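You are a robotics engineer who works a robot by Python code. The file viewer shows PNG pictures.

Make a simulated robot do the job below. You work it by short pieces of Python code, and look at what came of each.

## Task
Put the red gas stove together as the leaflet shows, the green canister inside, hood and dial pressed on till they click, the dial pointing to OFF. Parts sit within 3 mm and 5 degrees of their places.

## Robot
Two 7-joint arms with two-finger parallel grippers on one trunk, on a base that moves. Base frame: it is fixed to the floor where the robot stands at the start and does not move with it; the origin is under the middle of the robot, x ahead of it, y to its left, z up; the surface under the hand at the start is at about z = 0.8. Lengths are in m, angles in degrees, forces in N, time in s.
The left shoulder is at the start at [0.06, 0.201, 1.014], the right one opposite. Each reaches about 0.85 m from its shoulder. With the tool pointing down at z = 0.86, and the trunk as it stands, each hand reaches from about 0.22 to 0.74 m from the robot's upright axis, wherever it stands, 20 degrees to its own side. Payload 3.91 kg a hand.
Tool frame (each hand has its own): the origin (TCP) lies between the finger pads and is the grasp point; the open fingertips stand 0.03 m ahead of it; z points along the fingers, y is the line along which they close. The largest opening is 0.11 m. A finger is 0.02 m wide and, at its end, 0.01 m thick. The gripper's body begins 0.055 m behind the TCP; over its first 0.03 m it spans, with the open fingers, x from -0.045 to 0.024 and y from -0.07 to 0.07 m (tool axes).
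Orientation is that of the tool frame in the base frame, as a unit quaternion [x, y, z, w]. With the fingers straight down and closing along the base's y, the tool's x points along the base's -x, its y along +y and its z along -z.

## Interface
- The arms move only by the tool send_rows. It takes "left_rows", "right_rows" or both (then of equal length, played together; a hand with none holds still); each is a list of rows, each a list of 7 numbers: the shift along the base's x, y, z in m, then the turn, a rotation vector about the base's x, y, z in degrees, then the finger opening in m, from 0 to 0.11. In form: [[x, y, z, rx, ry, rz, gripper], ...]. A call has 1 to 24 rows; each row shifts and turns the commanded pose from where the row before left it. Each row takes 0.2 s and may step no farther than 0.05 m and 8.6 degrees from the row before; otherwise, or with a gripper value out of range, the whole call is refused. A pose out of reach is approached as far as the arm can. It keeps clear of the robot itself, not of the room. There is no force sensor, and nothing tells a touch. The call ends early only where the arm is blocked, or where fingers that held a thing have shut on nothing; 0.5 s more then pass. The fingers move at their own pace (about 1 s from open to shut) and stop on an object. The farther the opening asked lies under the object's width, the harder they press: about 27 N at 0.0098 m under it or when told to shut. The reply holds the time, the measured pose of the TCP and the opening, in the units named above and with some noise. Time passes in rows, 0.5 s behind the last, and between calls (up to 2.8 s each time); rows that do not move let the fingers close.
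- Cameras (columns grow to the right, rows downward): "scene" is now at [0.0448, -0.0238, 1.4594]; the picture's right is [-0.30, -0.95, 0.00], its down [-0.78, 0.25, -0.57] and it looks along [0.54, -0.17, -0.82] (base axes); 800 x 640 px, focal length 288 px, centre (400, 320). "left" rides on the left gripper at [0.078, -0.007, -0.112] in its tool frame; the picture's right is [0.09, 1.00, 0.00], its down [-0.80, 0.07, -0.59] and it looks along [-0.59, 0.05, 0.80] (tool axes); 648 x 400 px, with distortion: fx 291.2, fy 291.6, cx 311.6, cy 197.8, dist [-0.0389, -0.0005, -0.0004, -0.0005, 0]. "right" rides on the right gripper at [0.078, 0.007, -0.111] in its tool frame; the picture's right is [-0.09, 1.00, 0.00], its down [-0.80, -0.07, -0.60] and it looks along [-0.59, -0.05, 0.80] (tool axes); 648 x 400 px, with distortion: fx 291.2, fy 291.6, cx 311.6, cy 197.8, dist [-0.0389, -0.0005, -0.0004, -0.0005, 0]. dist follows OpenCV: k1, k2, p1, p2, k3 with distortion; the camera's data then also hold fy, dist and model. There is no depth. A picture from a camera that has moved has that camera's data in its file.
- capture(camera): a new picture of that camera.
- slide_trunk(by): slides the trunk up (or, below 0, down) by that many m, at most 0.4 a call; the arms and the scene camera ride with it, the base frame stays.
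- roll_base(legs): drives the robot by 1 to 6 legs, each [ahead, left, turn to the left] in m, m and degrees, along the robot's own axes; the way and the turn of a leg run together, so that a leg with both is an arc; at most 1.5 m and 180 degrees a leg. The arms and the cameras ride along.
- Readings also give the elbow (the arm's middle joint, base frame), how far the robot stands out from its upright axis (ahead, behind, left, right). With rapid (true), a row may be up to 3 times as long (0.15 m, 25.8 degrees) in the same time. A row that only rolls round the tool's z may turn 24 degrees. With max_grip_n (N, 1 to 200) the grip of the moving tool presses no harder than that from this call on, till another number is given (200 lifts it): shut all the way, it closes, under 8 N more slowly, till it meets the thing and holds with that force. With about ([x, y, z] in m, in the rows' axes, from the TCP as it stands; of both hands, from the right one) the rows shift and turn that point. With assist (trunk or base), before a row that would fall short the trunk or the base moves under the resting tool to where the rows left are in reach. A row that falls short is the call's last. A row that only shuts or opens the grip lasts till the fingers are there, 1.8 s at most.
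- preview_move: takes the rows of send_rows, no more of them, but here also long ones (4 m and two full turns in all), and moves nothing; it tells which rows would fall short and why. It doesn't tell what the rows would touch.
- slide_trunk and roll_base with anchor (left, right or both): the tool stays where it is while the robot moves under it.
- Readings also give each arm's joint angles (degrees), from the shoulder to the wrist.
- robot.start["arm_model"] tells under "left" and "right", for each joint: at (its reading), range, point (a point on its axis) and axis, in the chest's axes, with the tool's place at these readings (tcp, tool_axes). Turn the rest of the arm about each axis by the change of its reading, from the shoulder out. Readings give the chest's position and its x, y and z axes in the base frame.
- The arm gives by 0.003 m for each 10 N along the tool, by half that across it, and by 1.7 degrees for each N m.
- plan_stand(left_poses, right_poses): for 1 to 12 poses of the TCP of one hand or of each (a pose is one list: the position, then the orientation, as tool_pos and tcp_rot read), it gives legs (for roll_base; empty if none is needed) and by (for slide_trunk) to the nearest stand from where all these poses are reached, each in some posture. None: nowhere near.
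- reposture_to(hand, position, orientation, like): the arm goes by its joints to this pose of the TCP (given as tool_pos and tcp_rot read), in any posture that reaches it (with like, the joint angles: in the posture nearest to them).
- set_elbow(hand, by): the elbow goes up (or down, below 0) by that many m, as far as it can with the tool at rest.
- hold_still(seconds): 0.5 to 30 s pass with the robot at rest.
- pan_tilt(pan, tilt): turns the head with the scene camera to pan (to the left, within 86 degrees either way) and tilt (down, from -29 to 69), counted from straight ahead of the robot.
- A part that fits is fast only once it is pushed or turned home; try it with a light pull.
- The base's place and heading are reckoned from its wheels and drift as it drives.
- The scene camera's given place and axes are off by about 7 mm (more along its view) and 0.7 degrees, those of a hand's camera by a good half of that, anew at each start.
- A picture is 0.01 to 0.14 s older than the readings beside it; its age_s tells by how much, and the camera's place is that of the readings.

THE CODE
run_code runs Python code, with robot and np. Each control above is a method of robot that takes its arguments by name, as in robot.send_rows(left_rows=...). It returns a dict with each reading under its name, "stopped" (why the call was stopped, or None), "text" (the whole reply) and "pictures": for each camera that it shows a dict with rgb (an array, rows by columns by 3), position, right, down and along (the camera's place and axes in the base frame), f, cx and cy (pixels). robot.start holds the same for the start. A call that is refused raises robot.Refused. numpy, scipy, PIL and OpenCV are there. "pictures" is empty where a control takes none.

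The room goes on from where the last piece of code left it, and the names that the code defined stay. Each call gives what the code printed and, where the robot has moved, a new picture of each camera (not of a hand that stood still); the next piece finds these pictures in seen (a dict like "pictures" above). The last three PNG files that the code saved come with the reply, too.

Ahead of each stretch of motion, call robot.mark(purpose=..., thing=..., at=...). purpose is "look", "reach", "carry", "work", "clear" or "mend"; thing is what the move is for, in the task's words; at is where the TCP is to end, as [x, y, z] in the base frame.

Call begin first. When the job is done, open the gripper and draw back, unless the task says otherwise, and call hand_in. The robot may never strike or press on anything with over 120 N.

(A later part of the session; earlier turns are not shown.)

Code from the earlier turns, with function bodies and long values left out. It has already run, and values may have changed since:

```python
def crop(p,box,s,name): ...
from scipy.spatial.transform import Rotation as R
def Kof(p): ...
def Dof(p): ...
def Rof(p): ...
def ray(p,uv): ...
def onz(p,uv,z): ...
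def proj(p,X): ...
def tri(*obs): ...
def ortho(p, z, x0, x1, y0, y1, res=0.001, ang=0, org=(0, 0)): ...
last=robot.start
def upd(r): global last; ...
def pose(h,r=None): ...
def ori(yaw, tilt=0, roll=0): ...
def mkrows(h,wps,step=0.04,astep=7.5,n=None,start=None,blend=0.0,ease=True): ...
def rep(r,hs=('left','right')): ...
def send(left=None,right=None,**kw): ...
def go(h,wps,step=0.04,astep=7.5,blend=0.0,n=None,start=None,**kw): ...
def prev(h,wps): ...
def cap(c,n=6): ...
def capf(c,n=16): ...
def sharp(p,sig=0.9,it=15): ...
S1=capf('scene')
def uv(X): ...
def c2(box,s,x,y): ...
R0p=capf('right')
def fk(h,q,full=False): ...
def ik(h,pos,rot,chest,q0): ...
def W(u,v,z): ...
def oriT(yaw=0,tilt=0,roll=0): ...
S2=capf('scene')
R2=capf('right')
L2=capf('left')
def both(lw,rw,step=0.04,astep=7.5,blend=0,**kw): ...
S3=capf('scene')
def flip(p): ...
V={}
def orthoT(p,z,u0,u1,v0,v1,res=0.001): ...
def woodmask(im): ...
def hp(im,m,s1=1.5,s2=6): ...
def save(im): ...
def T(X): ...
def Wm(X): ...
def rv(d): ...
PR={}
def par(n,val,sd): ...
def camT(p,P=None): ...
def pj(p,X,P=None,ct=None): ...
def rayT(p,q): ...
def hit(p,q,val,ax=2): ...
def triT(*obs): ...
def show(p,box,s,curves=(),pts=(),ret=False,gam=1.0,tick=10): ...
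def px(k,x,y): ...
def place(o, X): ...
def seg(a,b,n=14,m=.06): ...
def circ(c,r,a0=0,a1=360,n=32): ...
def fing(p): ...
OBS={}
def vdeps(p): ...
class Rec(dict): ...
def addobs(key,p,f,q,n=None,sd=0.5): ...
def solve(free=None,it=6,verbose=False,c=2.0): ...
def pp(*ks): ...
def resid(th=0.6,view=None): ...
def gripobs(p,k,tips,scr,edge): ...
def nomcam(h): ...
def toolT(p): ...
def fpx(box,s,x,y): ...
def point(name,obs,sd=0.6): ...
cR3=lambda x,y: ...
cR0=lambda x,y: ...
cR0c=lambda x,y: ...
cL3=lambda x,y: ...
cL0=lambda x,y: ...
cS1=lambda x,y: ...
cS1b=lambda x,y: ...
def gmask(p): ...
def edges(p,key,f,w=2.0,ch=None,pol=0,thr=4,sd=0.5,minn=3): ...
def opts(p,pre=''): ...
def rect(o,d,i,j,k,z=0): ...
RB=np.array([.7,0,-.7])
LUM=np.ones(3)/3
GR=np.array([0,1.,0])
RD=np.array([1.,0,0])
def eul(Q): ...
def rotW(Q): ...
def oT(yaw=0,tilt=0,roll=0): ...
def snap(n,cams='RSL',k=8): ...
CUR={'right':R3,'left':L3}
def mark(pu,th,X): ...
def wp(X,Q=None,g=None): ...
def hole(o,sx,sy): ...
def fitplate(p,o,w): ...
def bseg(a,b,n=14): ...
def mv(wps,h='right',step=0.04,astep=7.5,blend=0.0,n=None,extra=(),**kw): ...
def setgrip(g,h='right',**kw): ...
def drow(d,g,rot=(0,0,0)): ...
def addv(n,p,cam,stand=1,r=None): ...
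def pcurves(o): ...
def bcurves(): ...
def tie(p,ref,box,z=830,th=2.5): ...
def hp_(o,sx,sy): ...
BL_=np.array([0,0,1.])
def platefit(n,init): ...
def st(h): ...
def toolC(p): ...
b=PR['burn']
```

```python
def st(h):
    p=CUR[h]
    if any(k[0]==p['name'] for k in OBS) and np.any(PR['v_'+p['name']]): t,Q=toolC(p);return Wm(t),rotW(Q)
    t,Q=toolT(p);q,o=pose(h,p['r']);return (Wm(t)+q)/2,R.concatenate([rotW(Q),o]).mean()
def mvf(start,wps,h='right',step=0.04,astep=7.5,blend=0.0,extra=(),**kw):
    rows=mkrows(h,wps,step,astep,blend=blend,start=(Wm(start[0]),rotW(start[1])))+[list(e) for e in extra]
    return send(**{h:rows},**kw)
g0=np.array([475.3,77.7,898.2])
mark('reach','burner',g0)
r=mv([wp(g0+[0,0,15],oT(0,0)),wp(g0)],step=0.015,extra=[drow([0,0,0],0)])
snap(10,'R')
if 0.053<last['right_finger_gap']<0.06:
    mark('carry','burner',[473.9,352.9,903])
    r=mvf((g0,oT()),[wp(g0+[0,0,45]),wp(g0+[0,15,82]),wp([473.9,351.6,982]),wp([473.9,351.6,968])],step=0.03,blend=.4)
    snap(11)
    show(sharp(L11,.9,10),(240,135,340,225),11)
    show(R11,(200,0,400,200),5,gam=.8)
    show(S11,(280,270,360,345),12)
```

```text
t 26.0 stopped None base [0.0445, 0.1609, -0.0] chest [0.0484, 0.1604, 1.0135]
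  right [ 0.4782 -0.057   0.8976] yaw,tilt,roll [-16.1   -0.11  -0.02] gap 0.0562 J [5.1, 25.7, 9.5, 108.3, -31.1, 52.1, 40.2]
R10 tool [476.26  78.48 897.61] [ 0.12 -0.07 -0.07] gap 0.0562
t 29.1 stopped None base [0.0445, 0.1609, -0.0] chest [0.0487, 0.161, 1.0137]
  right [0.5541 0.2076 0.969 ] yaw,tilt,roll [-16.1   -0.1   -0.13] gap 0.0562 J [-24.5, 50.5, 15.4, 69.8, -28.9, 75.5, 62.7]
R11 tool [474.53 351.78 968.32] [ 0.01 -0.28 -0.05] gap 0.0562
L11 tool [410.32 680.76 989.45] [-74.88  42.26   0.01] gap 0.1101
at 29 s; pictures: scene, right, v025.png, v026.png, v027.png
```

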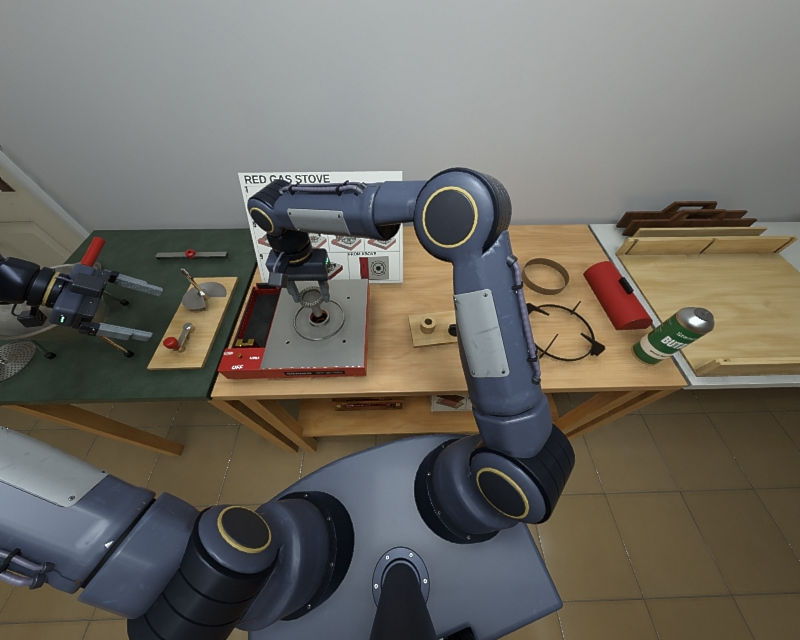

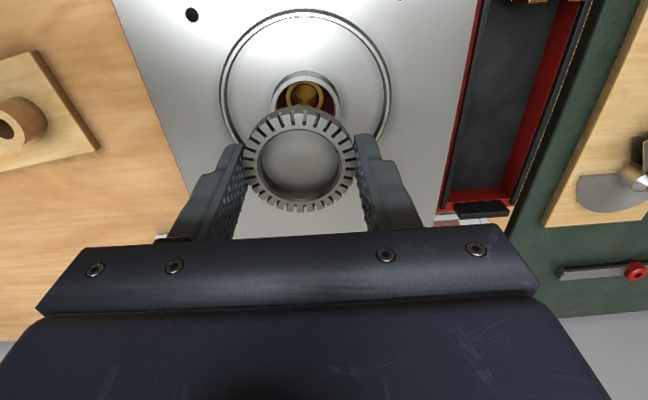

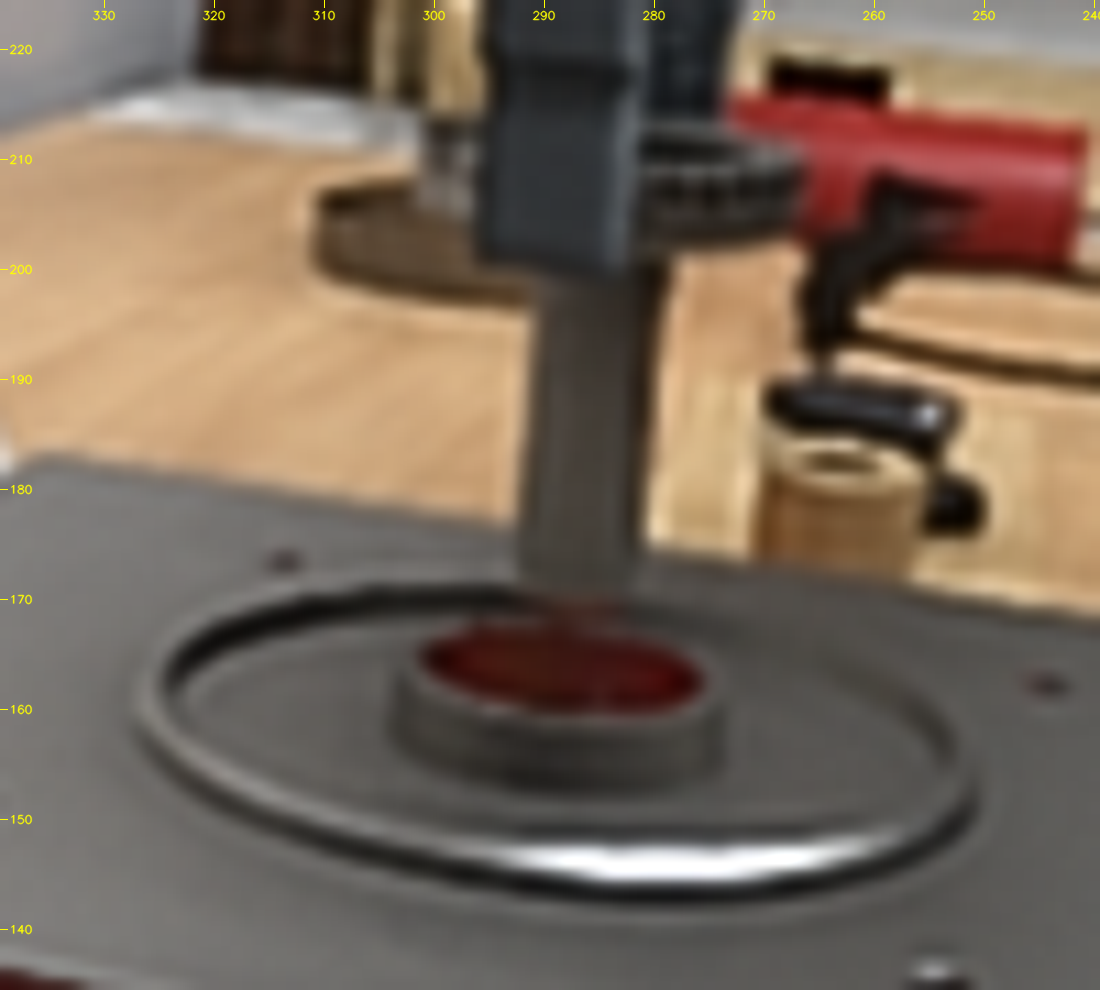

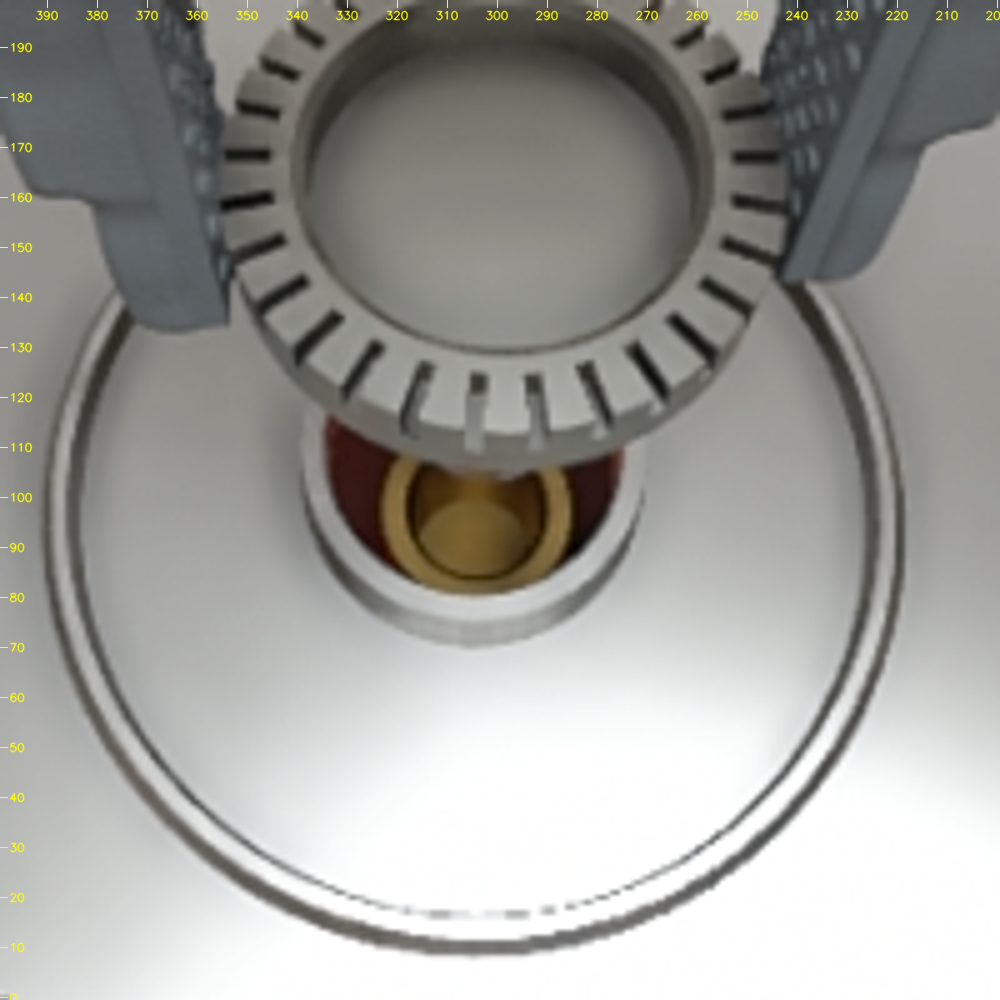

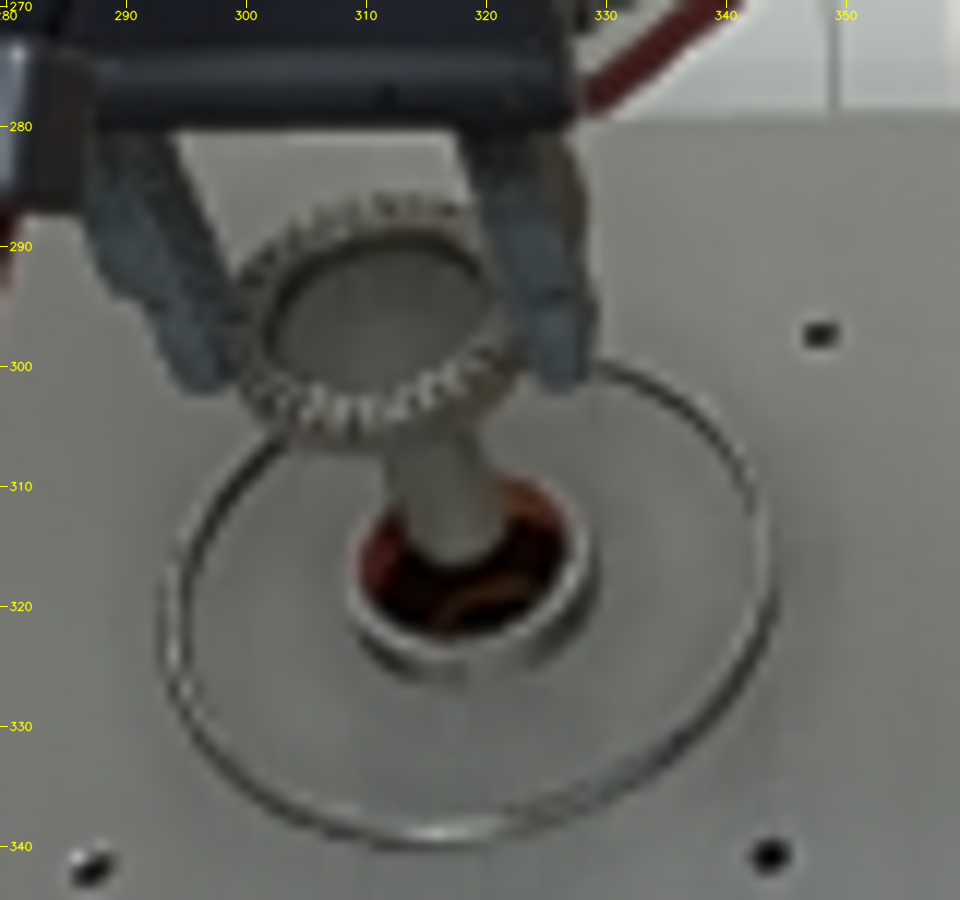

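```python
tie(S11,S4,(140,170,700,400));tie(L11,L4,(190,5,500,150))
def sil(p,a,b,r,side,n=10):
    """silhouette line of a cylinder a(P)->b(P), radius r(P)"""
    c=camT(p)[0]
    def f(P):
        A,B=a(P),b(P);ax=(B-A)/np.linalg.norm(B-A);d=c-A;d-=ax*(d@ax);D=np.linalg.norm(d);d/=D;rr=r(P)
        o=rr*(d*rr/D+side*np.cross(ax,d)*np.sqrt(1-(rr/D)**2));return seg(A+o,B+o,n,0)
    return f
par('burn11',[474,352,950.5,0,0,0],[5,5,5,.01,3,3]);par('stemR',[10],1)
o='burn11'
for w in(4,2,1.5):
    p=R11
    edges(p,'sockO',lambda P:place(P['body'],circ([0,0,P['sockD'][2]],P['sockD'][0],60,130,8)),w,GR,-1)
    edges(p,'sockO2',lambda P:place(P['body'],circ([0,0,P['sockD'][2]],P['sockD'][0],230,300,8)),w,GR,-1)
    edges(p,'sockI',lambda P:place(P['body'],circ([0,0,P['sockD'][2]],P['sockD'][1],50,310,20)),w,GR,1)
    edges(p,'colI',lambda P:place(P['plateS'],circ([0,0,P['collar'][2]],P['collar'][1],85,275,20)),w,BL_,1)
    edges(p,'hole-1-1',hole('plateS',-1,-1),w,BL_,1,thr=10,minn=8)
    for k in(0,2):edges(p,'pl%d'%k,rect('plateS','plateD',0,1,k),w,BL_,-1)
    edges(p,'burnI',lambda P:place(P['burn11'],circ([0,0,0],P['burnD'][1],90,270,20)),w,LUM,1)
    edges(p,'burnO',lambda P:place(P['burn11'],circ([0,0,0],P['burnD'][0],-70,70,30)),w,LUM,1)
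    for s in(1,-1): edges(L11,'stem%d'%s,sil(L11,lambda P:place(P['burn11'],[0,0,-25])[0],lambda P:place(P['burn11'],[0,0,-54])[0],lambda P:P['stemR'][0],s),w,RD)
    solve(['burn11','stemR','v_R11','v_L11','v_S11'],it=4)
solve(it=4)
pp('burn11','stemR','body','plateS','sockD','v_R11');resid(.4,['R11','L11']);print(toolC(R11)[0]);print('stem tip',place(PR['burn11'],[0,0,-70]))
print('socket floor',hit(R11,px(26,474,500)[1],PR['body'][0]+11,0))
```

```text
tie S11 80 [ 0.0034 -0.052 ]
tie L11 43 [0.1799 0.2994]
burn11 [473.93 352.5  952.67   0.    -0.68   0.13] +- [0.49 0.38 0.81 0.01 0.65 0.44]
stemR [9.44] +- [0.2]
body [473.81 352.7  856.19   0.52] +- [0.42 0.34 0.71 0.08]
plateS [474.61 353.77 859.47   0.58] +- [0.44 0.35 0.67 0.11]
sockD [ 15.16  11.32 -13.36] +- [0.09 0.12 0.25]
v_R11 [ 0.7   0.15 -0.95 -0.05 -0.01 -0.02] +- [0.41 0.41 0.43 0.08 0.08 0.08]
('R11', 'burnO') 22 mean 0.06 rms 0.46
[474.2416 352.4868 969.2355]
stem tip [[473.7735 351.6688 882.6776]]
socket floor [484.8131 351.3222 812.6411]
at 29 s; pictures: none, as the robot has not moved
```

```python
r=send(right=[drow([0,0.5,-8],0)]+[drow([0,0,-d],0) for d in(16,12,7,8,9,6,4)])
snap(12)
tie(L12,L4,(190,5,500,150))
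par('burn12',[474,352.7,882.5],5)
def loc(p,w,body='body',plate='plateS'):
    for sx in(1,-1):
        for sy in(1,-1): edges(p,'hole%d%d'%(sx,sy),hole(plate,sx,sy),w,BL_,1,thr=10,minn=8)
    for k in(0,2):edges(p,'pl%d'%k,rect(plate,'plateD',0,1,k),w,BL_,-1)
for w in(5,2,1.5):
    p=R12;loc(p,w)
    edges(p,'burnI',lambda P:circ(P['burn12'],P['burnD'][1],90,270,20),w,LUM,1)
    edges(p,'burnO',lambda P:circ(P['burn12'],P['burnD'][0],-70,70,30),w,LUM)
    solve(['burn12','v_R12','v_L12'],it=4)
pp('burn12','v_R12');print(toolC(R12)[0]);resid(.4,['R12'])
show(sharp(L12,.9,10),(240,135,340,205),11,[circ(PR['burn12'],28.5)])
```

```text
t 30.9 stopped None base [0.0445, 0.1609, -0.0] chest [0.0483, 0.1611, 1.0139]
  right [0.5524 0.2074 0.9017] yaw,tilt,roll [-16.1   -0.02   0.11] gap 0.0562 J [-23.1, 54.8, 13.3, 74.7, -30.5, 65.9, 64.2]
R12 tool [473.46 351.91 902.74] [ 0.01 -0.03  0.19] gap 0.0562
L12 tool [409.94 680.75 989.66] [-74.89  42.27   0.04] gap 0.1101
tie L12 66 [0.3035 0.1293]
burn12 [474.77 352.1  883.06] +- [0.28 0.19 0.43]
v_R12 [ 0.71 -0.06  0.67 -0.09 -0.16 -0.02] +- [0.31 0.25 0.12 0.08 0.07 0.08]
[474.0082 352.1882 902.3052]
('R12', 'hole-1-1') 16 mean -0.12 rms 0.60
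('R12', 'pl0') 11 mean 0.36 rms 0.44
('R12', 'burnO') 11 mean 0.17 rms 0.75
at 31 s; pictures: scene, right, v028.png
```

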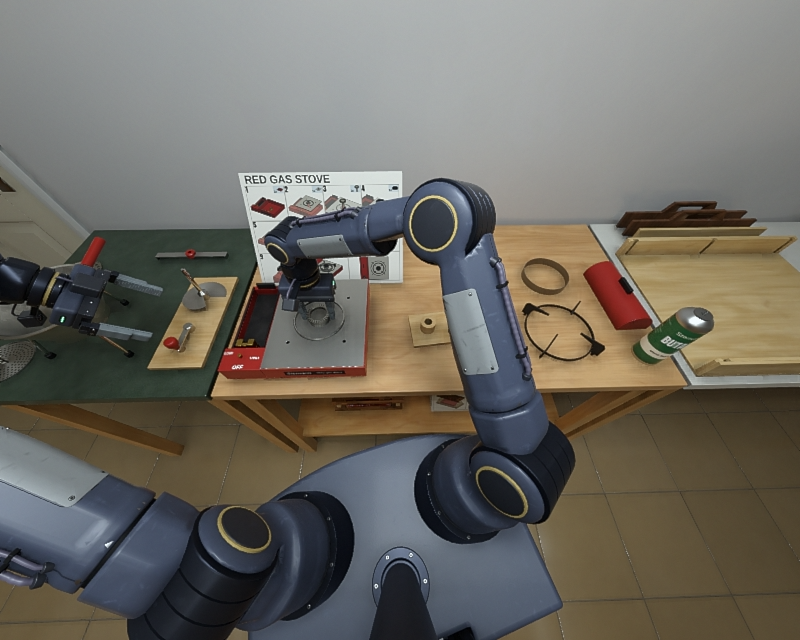

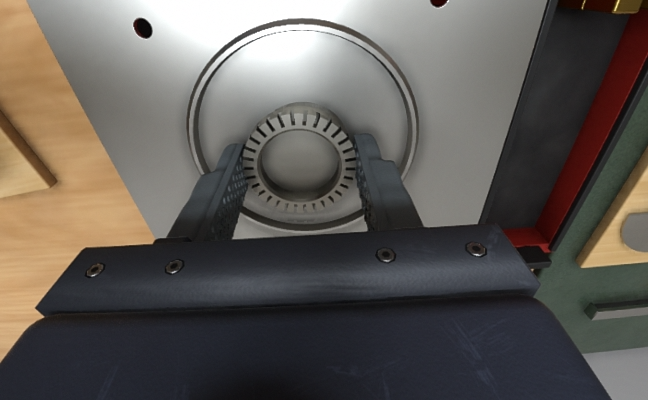

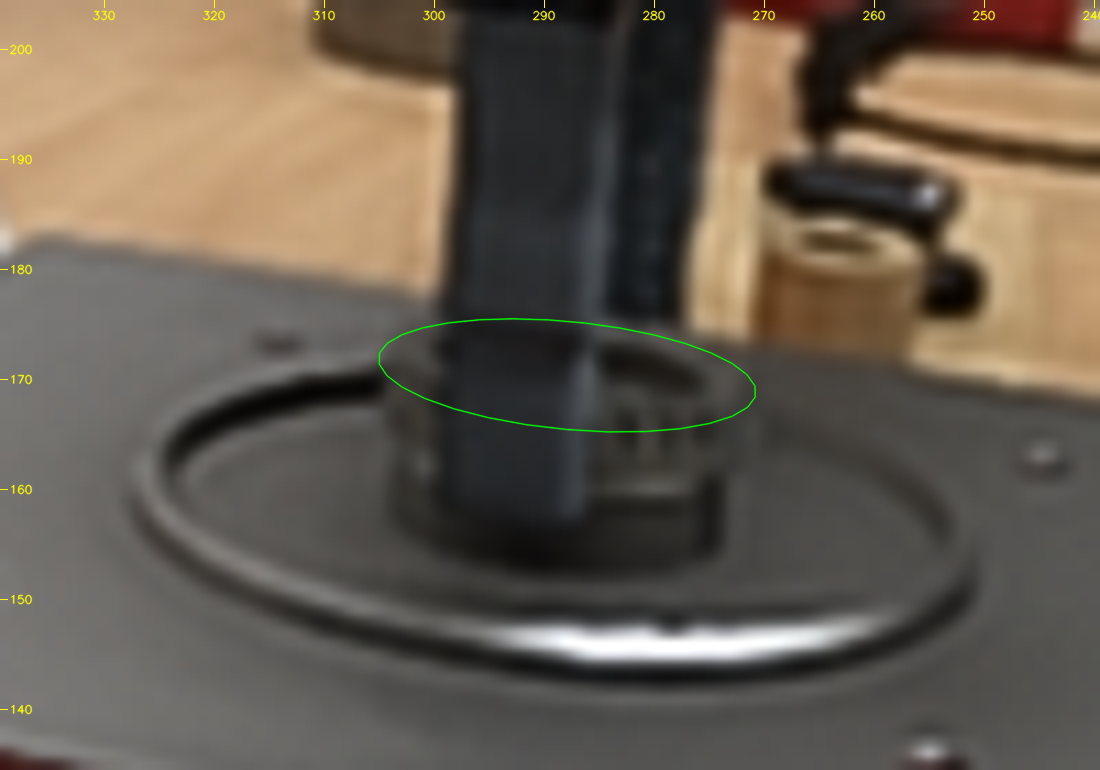

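```python
mark('clear','burner',[474,352,940])
r=send(right=[drow([0,0,2.5],0),drow([0,0,0],0.08)])
snap(13,'R')
mark('reach','burner cap',[492.3,-68.3,847])
cs=(np.array([473.9,352.1,900.5]),oT())
r=mvf(cs,[wp([474,352,940]),wp([485,30,925]),wp([491.5,-68.3,900]),wp([491.5,-68.3,872])],blend=.6)
snap(14)
show(R14,(200,60,420,220),6.5,[circ(PR['cap']+[0,0,z],PR['capD'][0]) for z in(0,-5)],gam=.6)
show(sharp(L14,.9,10),(240,135,340,205),13)
```

```text
t 31.8 stopped None base [0.0445, 0.1609, -0.0] chest [0.0487, 0.1611, 1.0136]
  right [0.5526 0.2055 0.9009] yaw,tilt,roll [-16.1   -0.11  -0.02] gap 0.0799 J [-23.1, 54.9, 13.2, 74.7, -30.5, 65.9, 64.2]
R13 tool [472.9  351.84 900.53] [ 0.03 -0.27 -0.01] gap 0.0799
t 35.0 stopped None base [0.0445, 0.1609, -0.0] chest [0.0484, 0.1596, 1.0144]
  right [ 0.4532 -0.2026  0.87  ] yaw,tilt,roll [-15.98  -0.24   0.08] gap 0.0799 J [24.7, 22.3, 4.9, 107.4, -28.6, 47.1, 14.9]
R14 tool [489.94 -68.56 870.7 ] [ 0.05 -0.22  0.02] gap 0.0799
L14 tool [411.44 679.49 989.97] [-74.83  42.32  -0.09] gap 0.1101
at 35 s; pictures: scene, right, v029.png, v030.png
```

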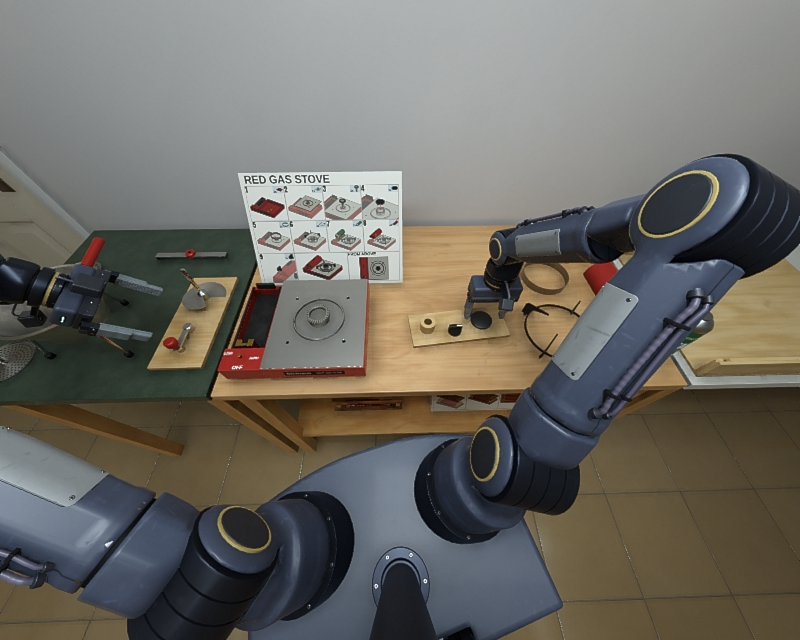

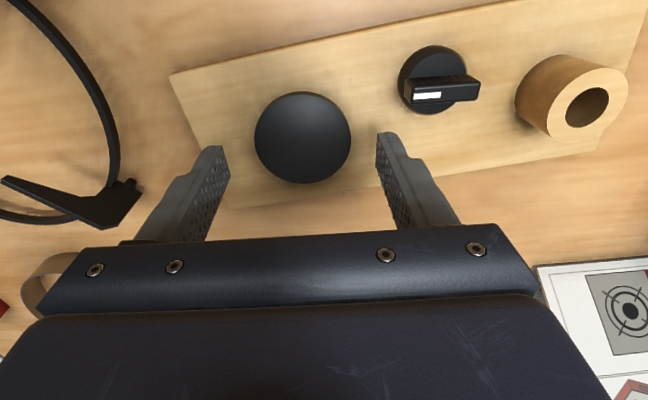

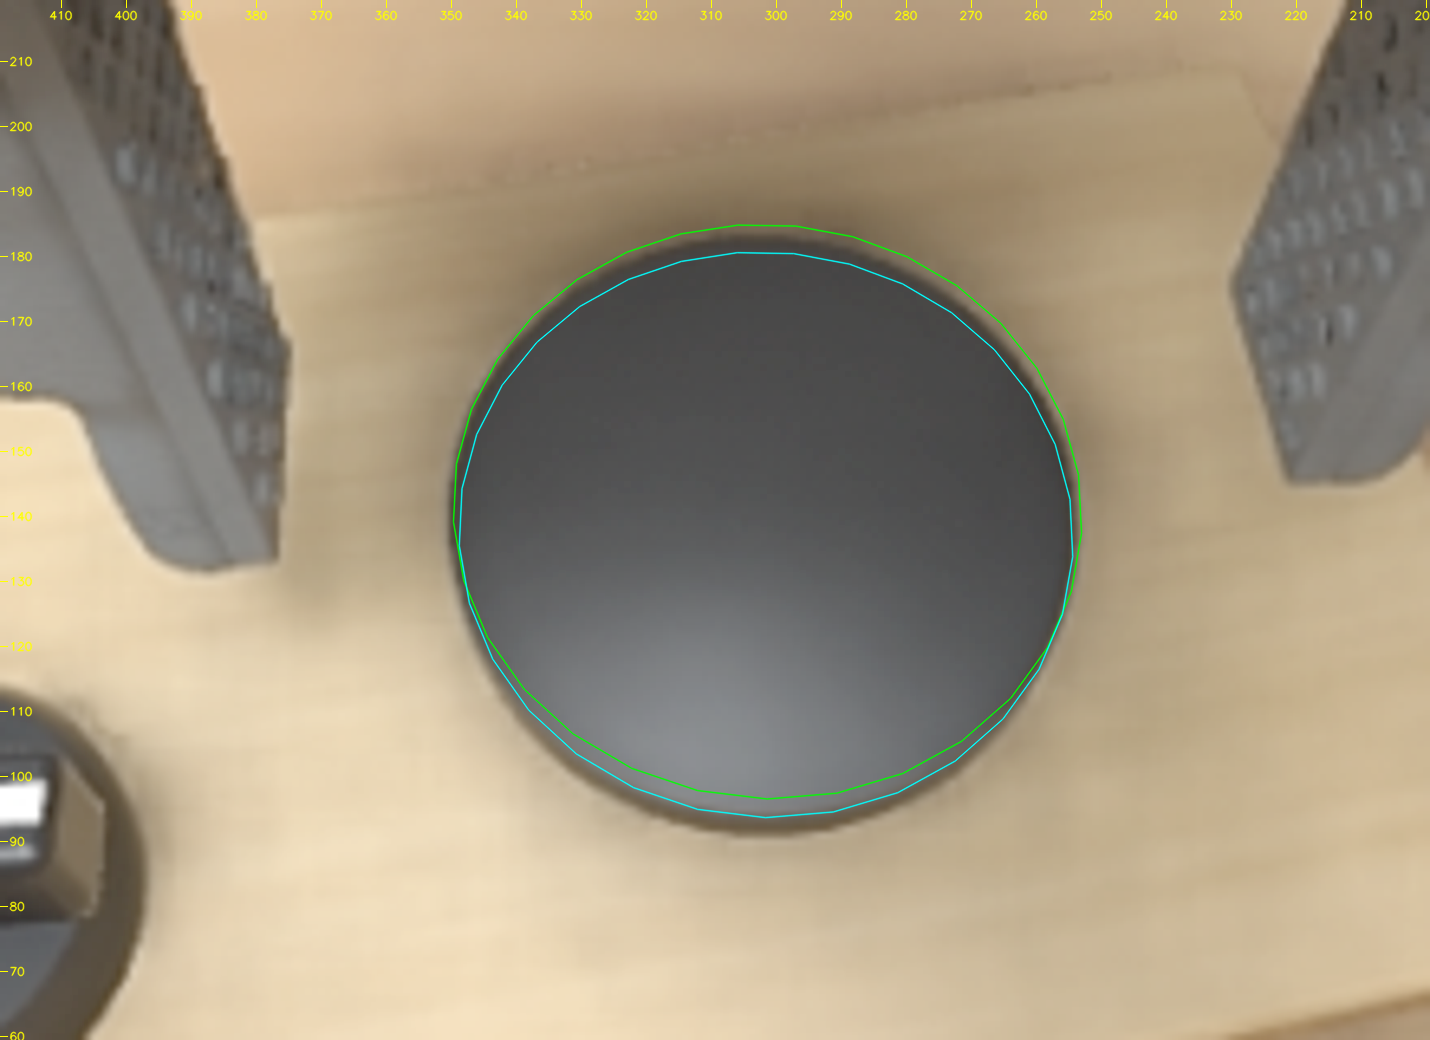

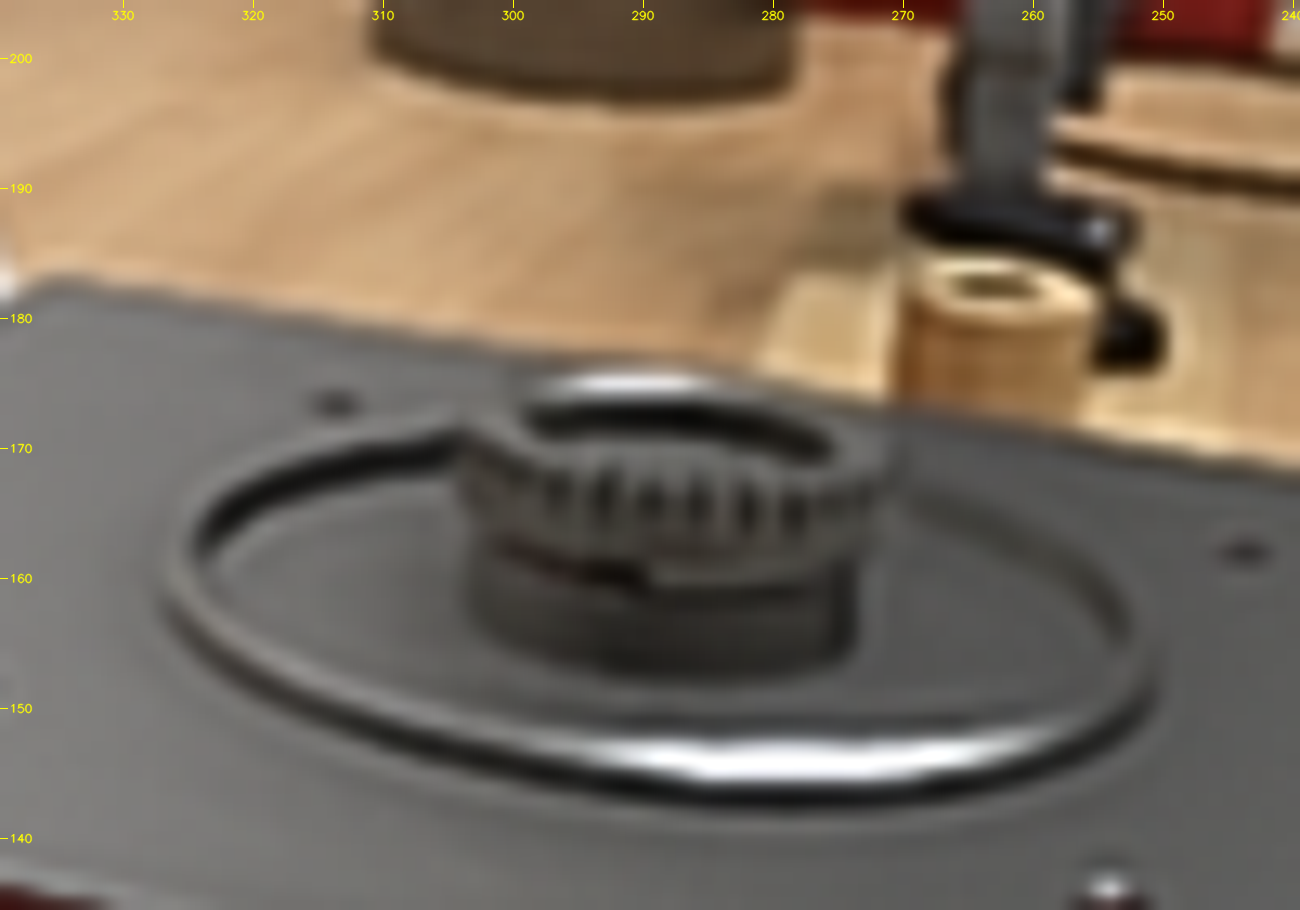

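```python
tie(S14,S4,(140,170,700,400));tie(L14,L4,(190,5,500,150))
OBS.pop(('R9','bo1'),None)
par('capH',[-5],3);par('hold',[475.3,77.7,840],5);par('holdD',[19,10.5],3)
for w in(4,2,1.5):
    edges(R14,'cap',lambda P:circ(P['cap'],P['capD'][0],-80,80,20),w,LUM,1)
    for p,a in((R14,180),(R9,120),(R2,150),(R0p,205),(S2,145)):
        edges(p,'capB',lambda P,a=a:circ(P['cap']+[0,0,P['capH'][0]],P['capD'][0],a-70,a+70,20),w,RD,1)
    edges(R14,'bo0',rect('board','boardD',0,1,0),w,GR,-1,thr=3,sd=.7)
    for p in(R14,R9,R2):edges(p,'bo3',rect('board','boardD',0,1,3),min(w,2),GR,-1,thr=5,sd=.7)
    for p in(R14,R11,S14): edges(p,'holdI',lambda P:circ(P['hold'],P['holdD'][1]),w,LUM,1,thr=15)
    solve(it=4)
pp('cap','capD','capH','board','boardD','hold','v_R14','m_right','body');print(toolC(R14)[0],eul(toolC(R14)[1]));resid(.4,['R14'])
show(R14,(240,35,490,195),6,[circ(PR['cap']+[0,0,z],PR['capD'][0]) for z in(0,PR['capH'][0])],gam=.6)
show(sharp(L2,.95,20),(10,120,110,205),11)
```

```text
tie S14 169 [0.026  0.0304]
tie L14 66 [0.0819 0.0521]
cap [491.82 -68.16 824.02] +- [0.56 0.42 0.87]
capD [28.39] +- [0.13]
capH [-5.86] +- [0.56]
board [484.17  -6.64 811.06   6.63] +- [0.55 0.4  0.96 0.1 ]
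boardD [ 49.19 128.84] +- [0.21 0.3 ]
hold [474.89  77.23 841.25] +- [0.49 0.47 0.72]
v_R14 [-0.19  0.85  0.42 -0.05 -0.01  0.03] +- [0.44 0.42 0.48 0.09 0.09 0.08]
m_right [ 6.07  0.69  3.57 -0.45  0.12 -0.2 ] +- [0.21 0.35 0.64 0.06 0.06 0.05]
body [473.61 352.6  856.38   0.49] +- [0.4  0.31 0.68 0.07]
[490.933  -68.8591 870.9262] [ 0.02 -0.17  0.03]
at 35 s; pictures: v031.png, v032.png
```

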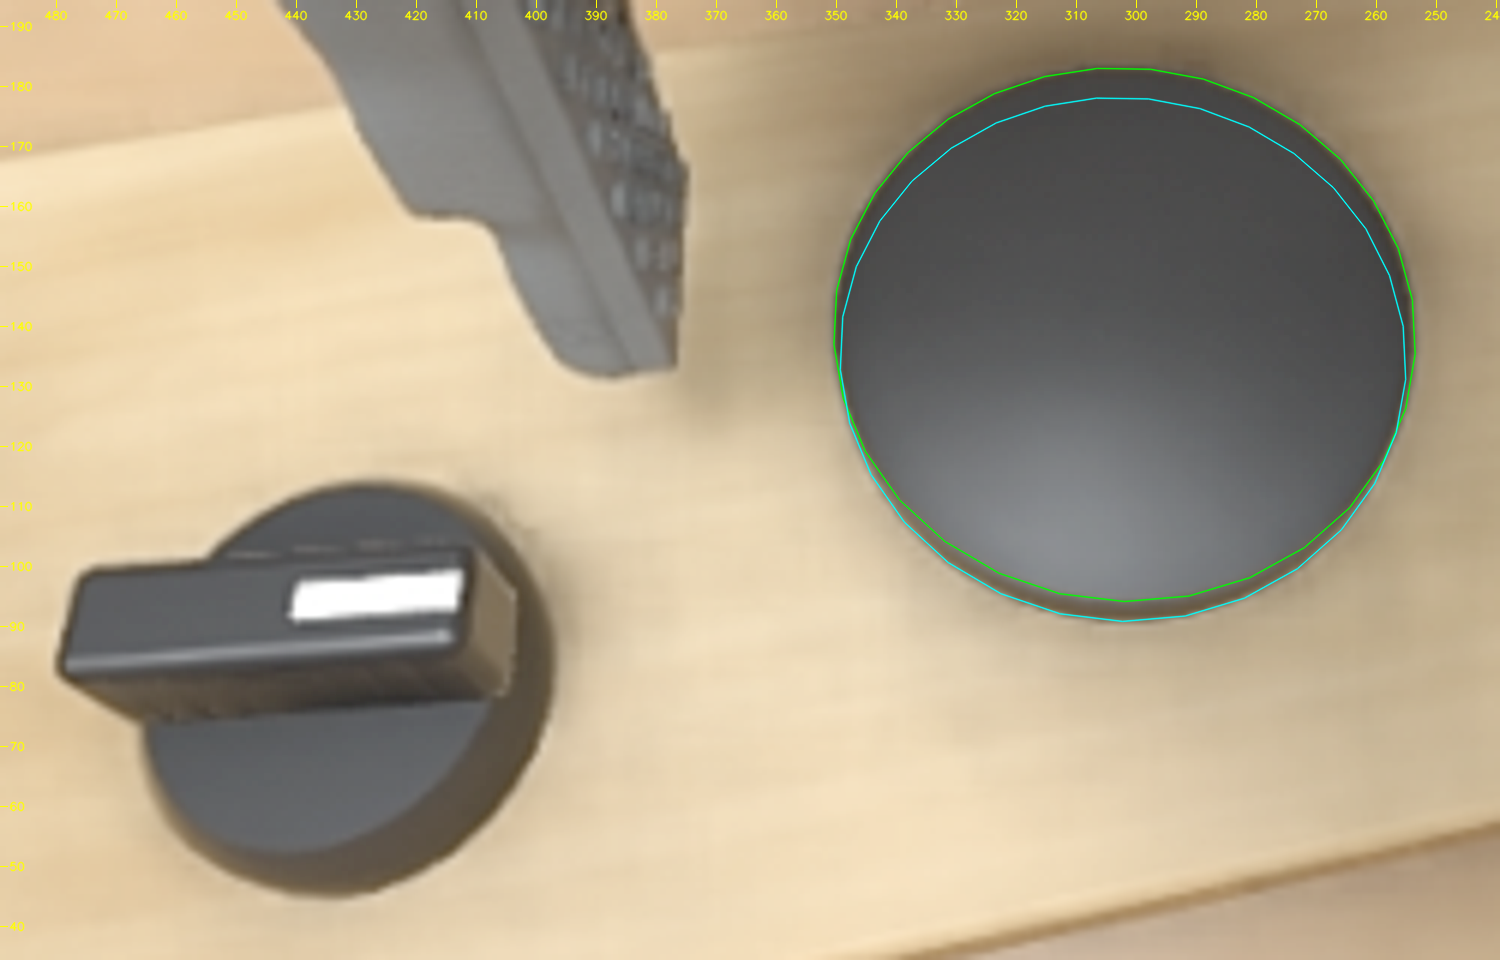

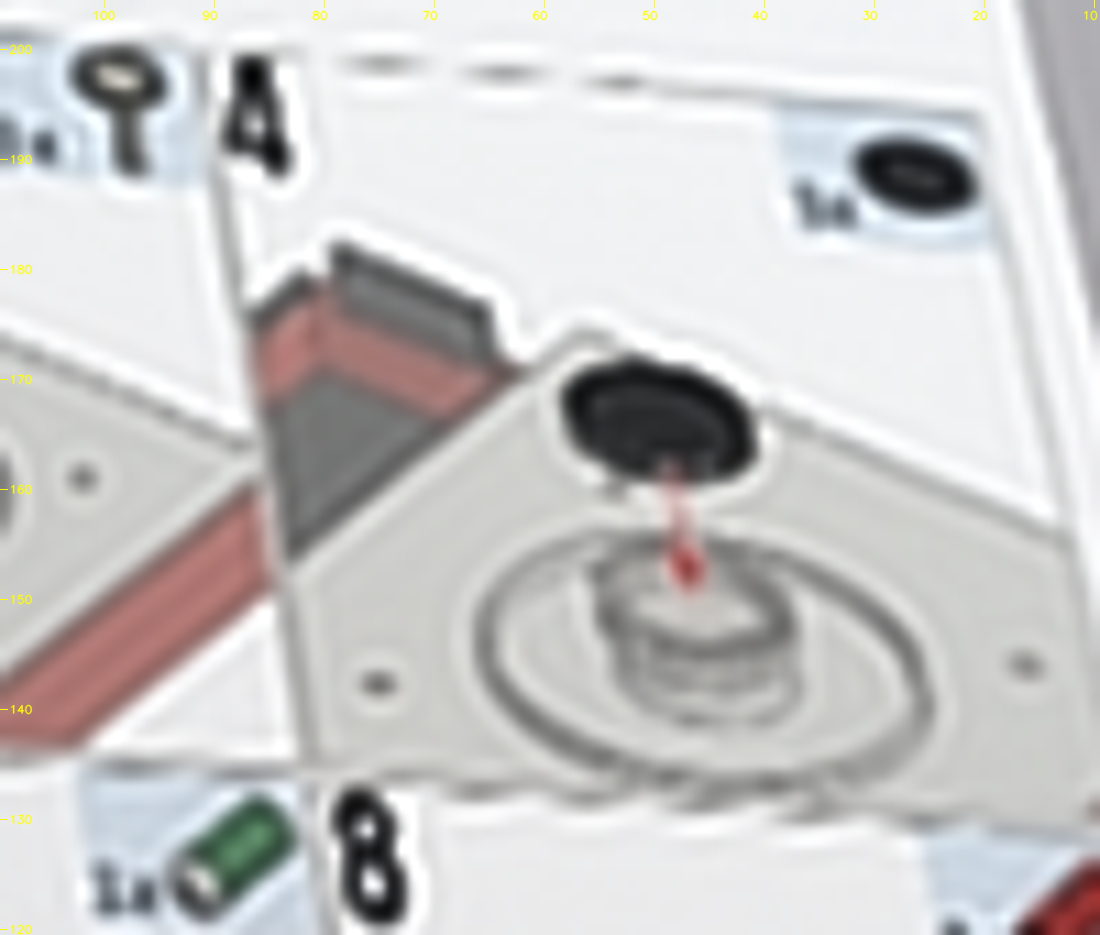

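```python
g0=np.array([491.8,-68.2,846.3])
r=mv([wp(g0+[0,0,10],oT(0,0)),wp(g0)],step=0.012,extra=[drow([0,0,0],0)])
snap(15,'R')
if 0.053<last['right_finger_gap']<0.06:
    mark('carry','burner cap',[473.8,352.6,913])
    r=mvf((g0,oT()),[wp(g0+[0,0,45]),wp([485,30,925]),wp([473.8,351.8,945]),wp([473.8,351.8,926])],step=0.035,blend=.5)
    snap(16)
    show(sharp(L16,.9,10),(240,135,340,225),11)
    show(R16,(200,40,400,220),6,gam=.8)
```

```text
t 37.5 stopped None base [0.0445, 0.1609, -0.0] chest [0.0483, 0.1598, 1.0144]
  right [ 0.4538 -0.2012  0.8483] yaw,tilt,roll [-16.1  -0.    0. ] gap 0.0556 J [24.6, 25.3, 3.7, 108.1, -30.3, 43.0, 16.3]
R15 tool [490.5  -68.37 847.97] [0.04 0.05 0.01] gap 0.0556
t 41.1 stopped None base [0.0445, 0.1609, -0.0] chest [0.0492, 0.1602, 1.014]
  right [0.5534 0.2081 0.9285] yaw,tilt,roll [-16.1  -0.    0. ] gap 0.0556 J [-23.4, 53.1, 14.9, 72.8, -30.6, 69.9, 64.1]
R16 tool [473.42 354.14 928.47] [-0.02 -0.02 -0.03] gap 0.0556
L16 tool [410.18 680.53 989.64] [-74.93  42.22   0.02] gap 0.1101
at 41 s; pictures: scene, right, v033.png, v034.png
```

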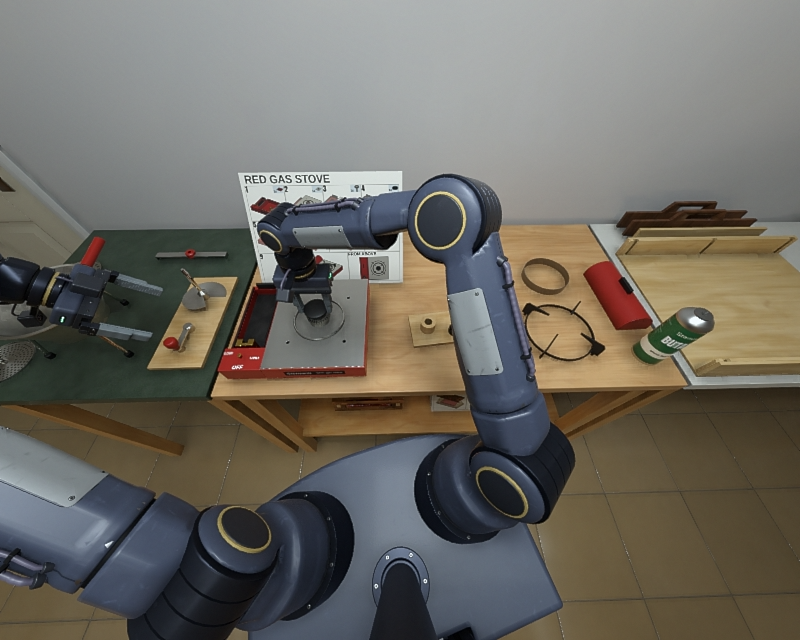

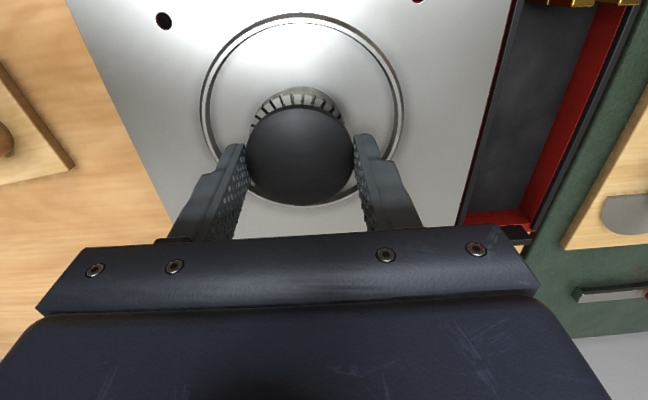

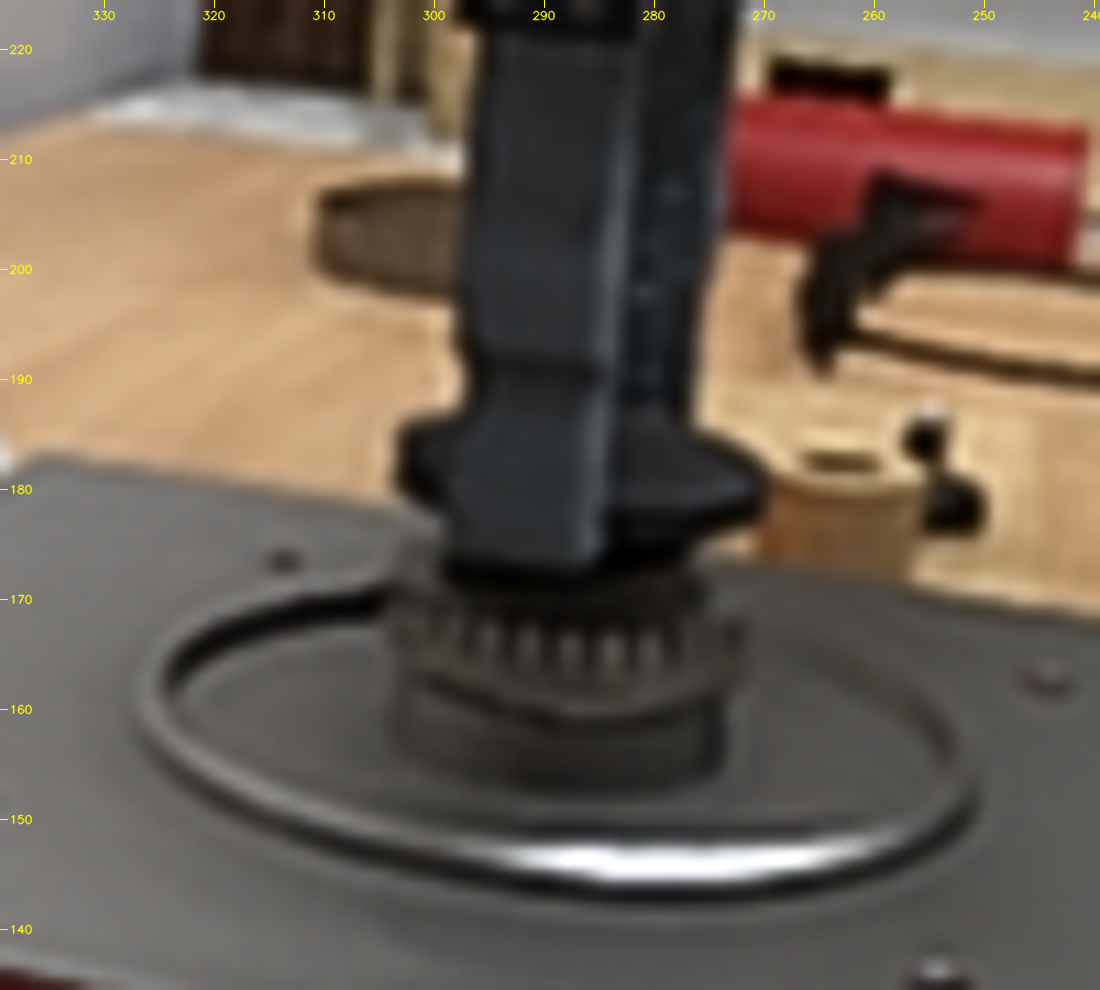

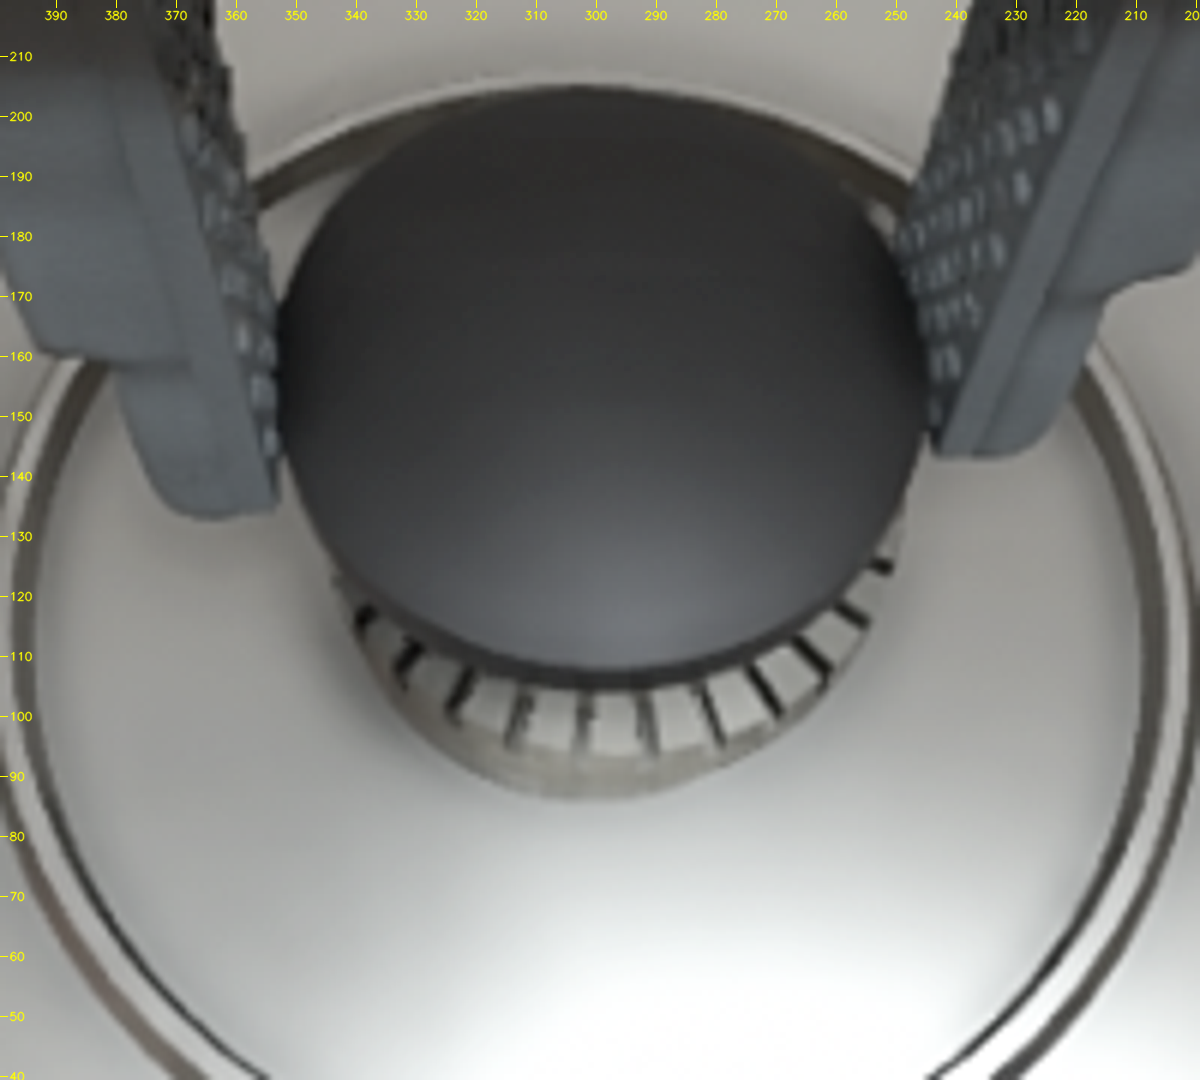

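```python
tie(L16,L4,(190,5,500,150))
for k in [k for k in OBS if k[0]=='R12']: OBS.pop(k)
par('burnS',[474,352.5,884.5],5);par('cap16',[474,353.5,905],5)
for w in(5,2,1.5):
    p=R13;loc(p,w)
    edges(p,'burnI',lambda P:circ(P['burnS'],P['burnD'][1],90,270,20),w,LUM,1)
    edges(p,'burnO',lambda P:circ(P['burnS'],P['burnD'][0],135,225,30),min(w,2),LUM,-1)
    edges(L14,'burnO',lambda P:circ(P['burnS'],P['burnD'][1],-130,-30,10),min(w,2),LUM,1,sd=1)
    p=R16;loc(p,w)
    edges(p,'burnO',lambda P:circ(P['burnS'],P['burnD'][0],140,220,30),min(w,2),LUM,-1)
    edges(p,'capB',lambda P:circ(P['cap16']+[0,0,P['capH'][0]],P['capD'][0],115,245,20),w,LUM,1)
    edges(p,'cap',lambda P:circ(P['cap16'],P['capD'][0],55,80,5),w,LUM,1)
    edges(p,'cap2',lambda P:circ(P['cap16'],P['capD'][0],-20,10,5),w,LUM,1)
    edges(L16,'cap',lambda P:circ(P['cap16']-[0,0,2],P['capD'][0],0,30,4),min(w,2),RD,1)
    edges(L16,'cap2',lambda P:circ(P['cap16']-[0,0,2],P['capD'][0],180,210,4),min(w,2),RD,1)
    solve(['burnS','cap16','v_R13','v_R16','v_L16'],it=4)
pp('burnS','cap16','v_R13','v_R16','plateS');resid(.4,['R13','R16','L16']);print(toolC(R16)[0])
show(R13,(220,70,380,220),6,[circ(PR['burnS'],r) for r in PR['burnD'][:2]],opts(R13))
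```

```text
tie L16 48 [0.1234 0.316 ]
burnS [474.32 351.96 883.69] +- [0.22 0.17 0.57]
cap16 [473.95 353.91 907.01] +- [0.19 0.24 0.35]
v_R13 [ 0.7   0.77 -0.08 -0.14 -0.1  -0.03] +- [0.28 0.23 0.12 0.08 0.07 0.07]
v_R16 [-0.05  0.89  0.02 -0.09 -0.14 -0.04] +- [0.31 0.26 0.14 0.08 0.07 0.07]
plateS [474.4  353.67 859.64   0.58] +- [0.41 0.32 0.64 0.09]
('R13', 'hole-1-1') 16 mean -0.14 rms 0.45
('R13', 'pl0') 10 mean 0.39 rms 0.47
('R16', 'pl0') 11 mean 0.34 rms 0.43
('R16', 'capB') 15 mean -0.12 rms 0.44
('L16', 'cap') 4 mean 0.35 rms 0.42
('L16', 'cap2') 4 mean 0.38 rms 0.42
[474.2854 353.6913 929.1277]
at 41 s; pictures: v035.png
```

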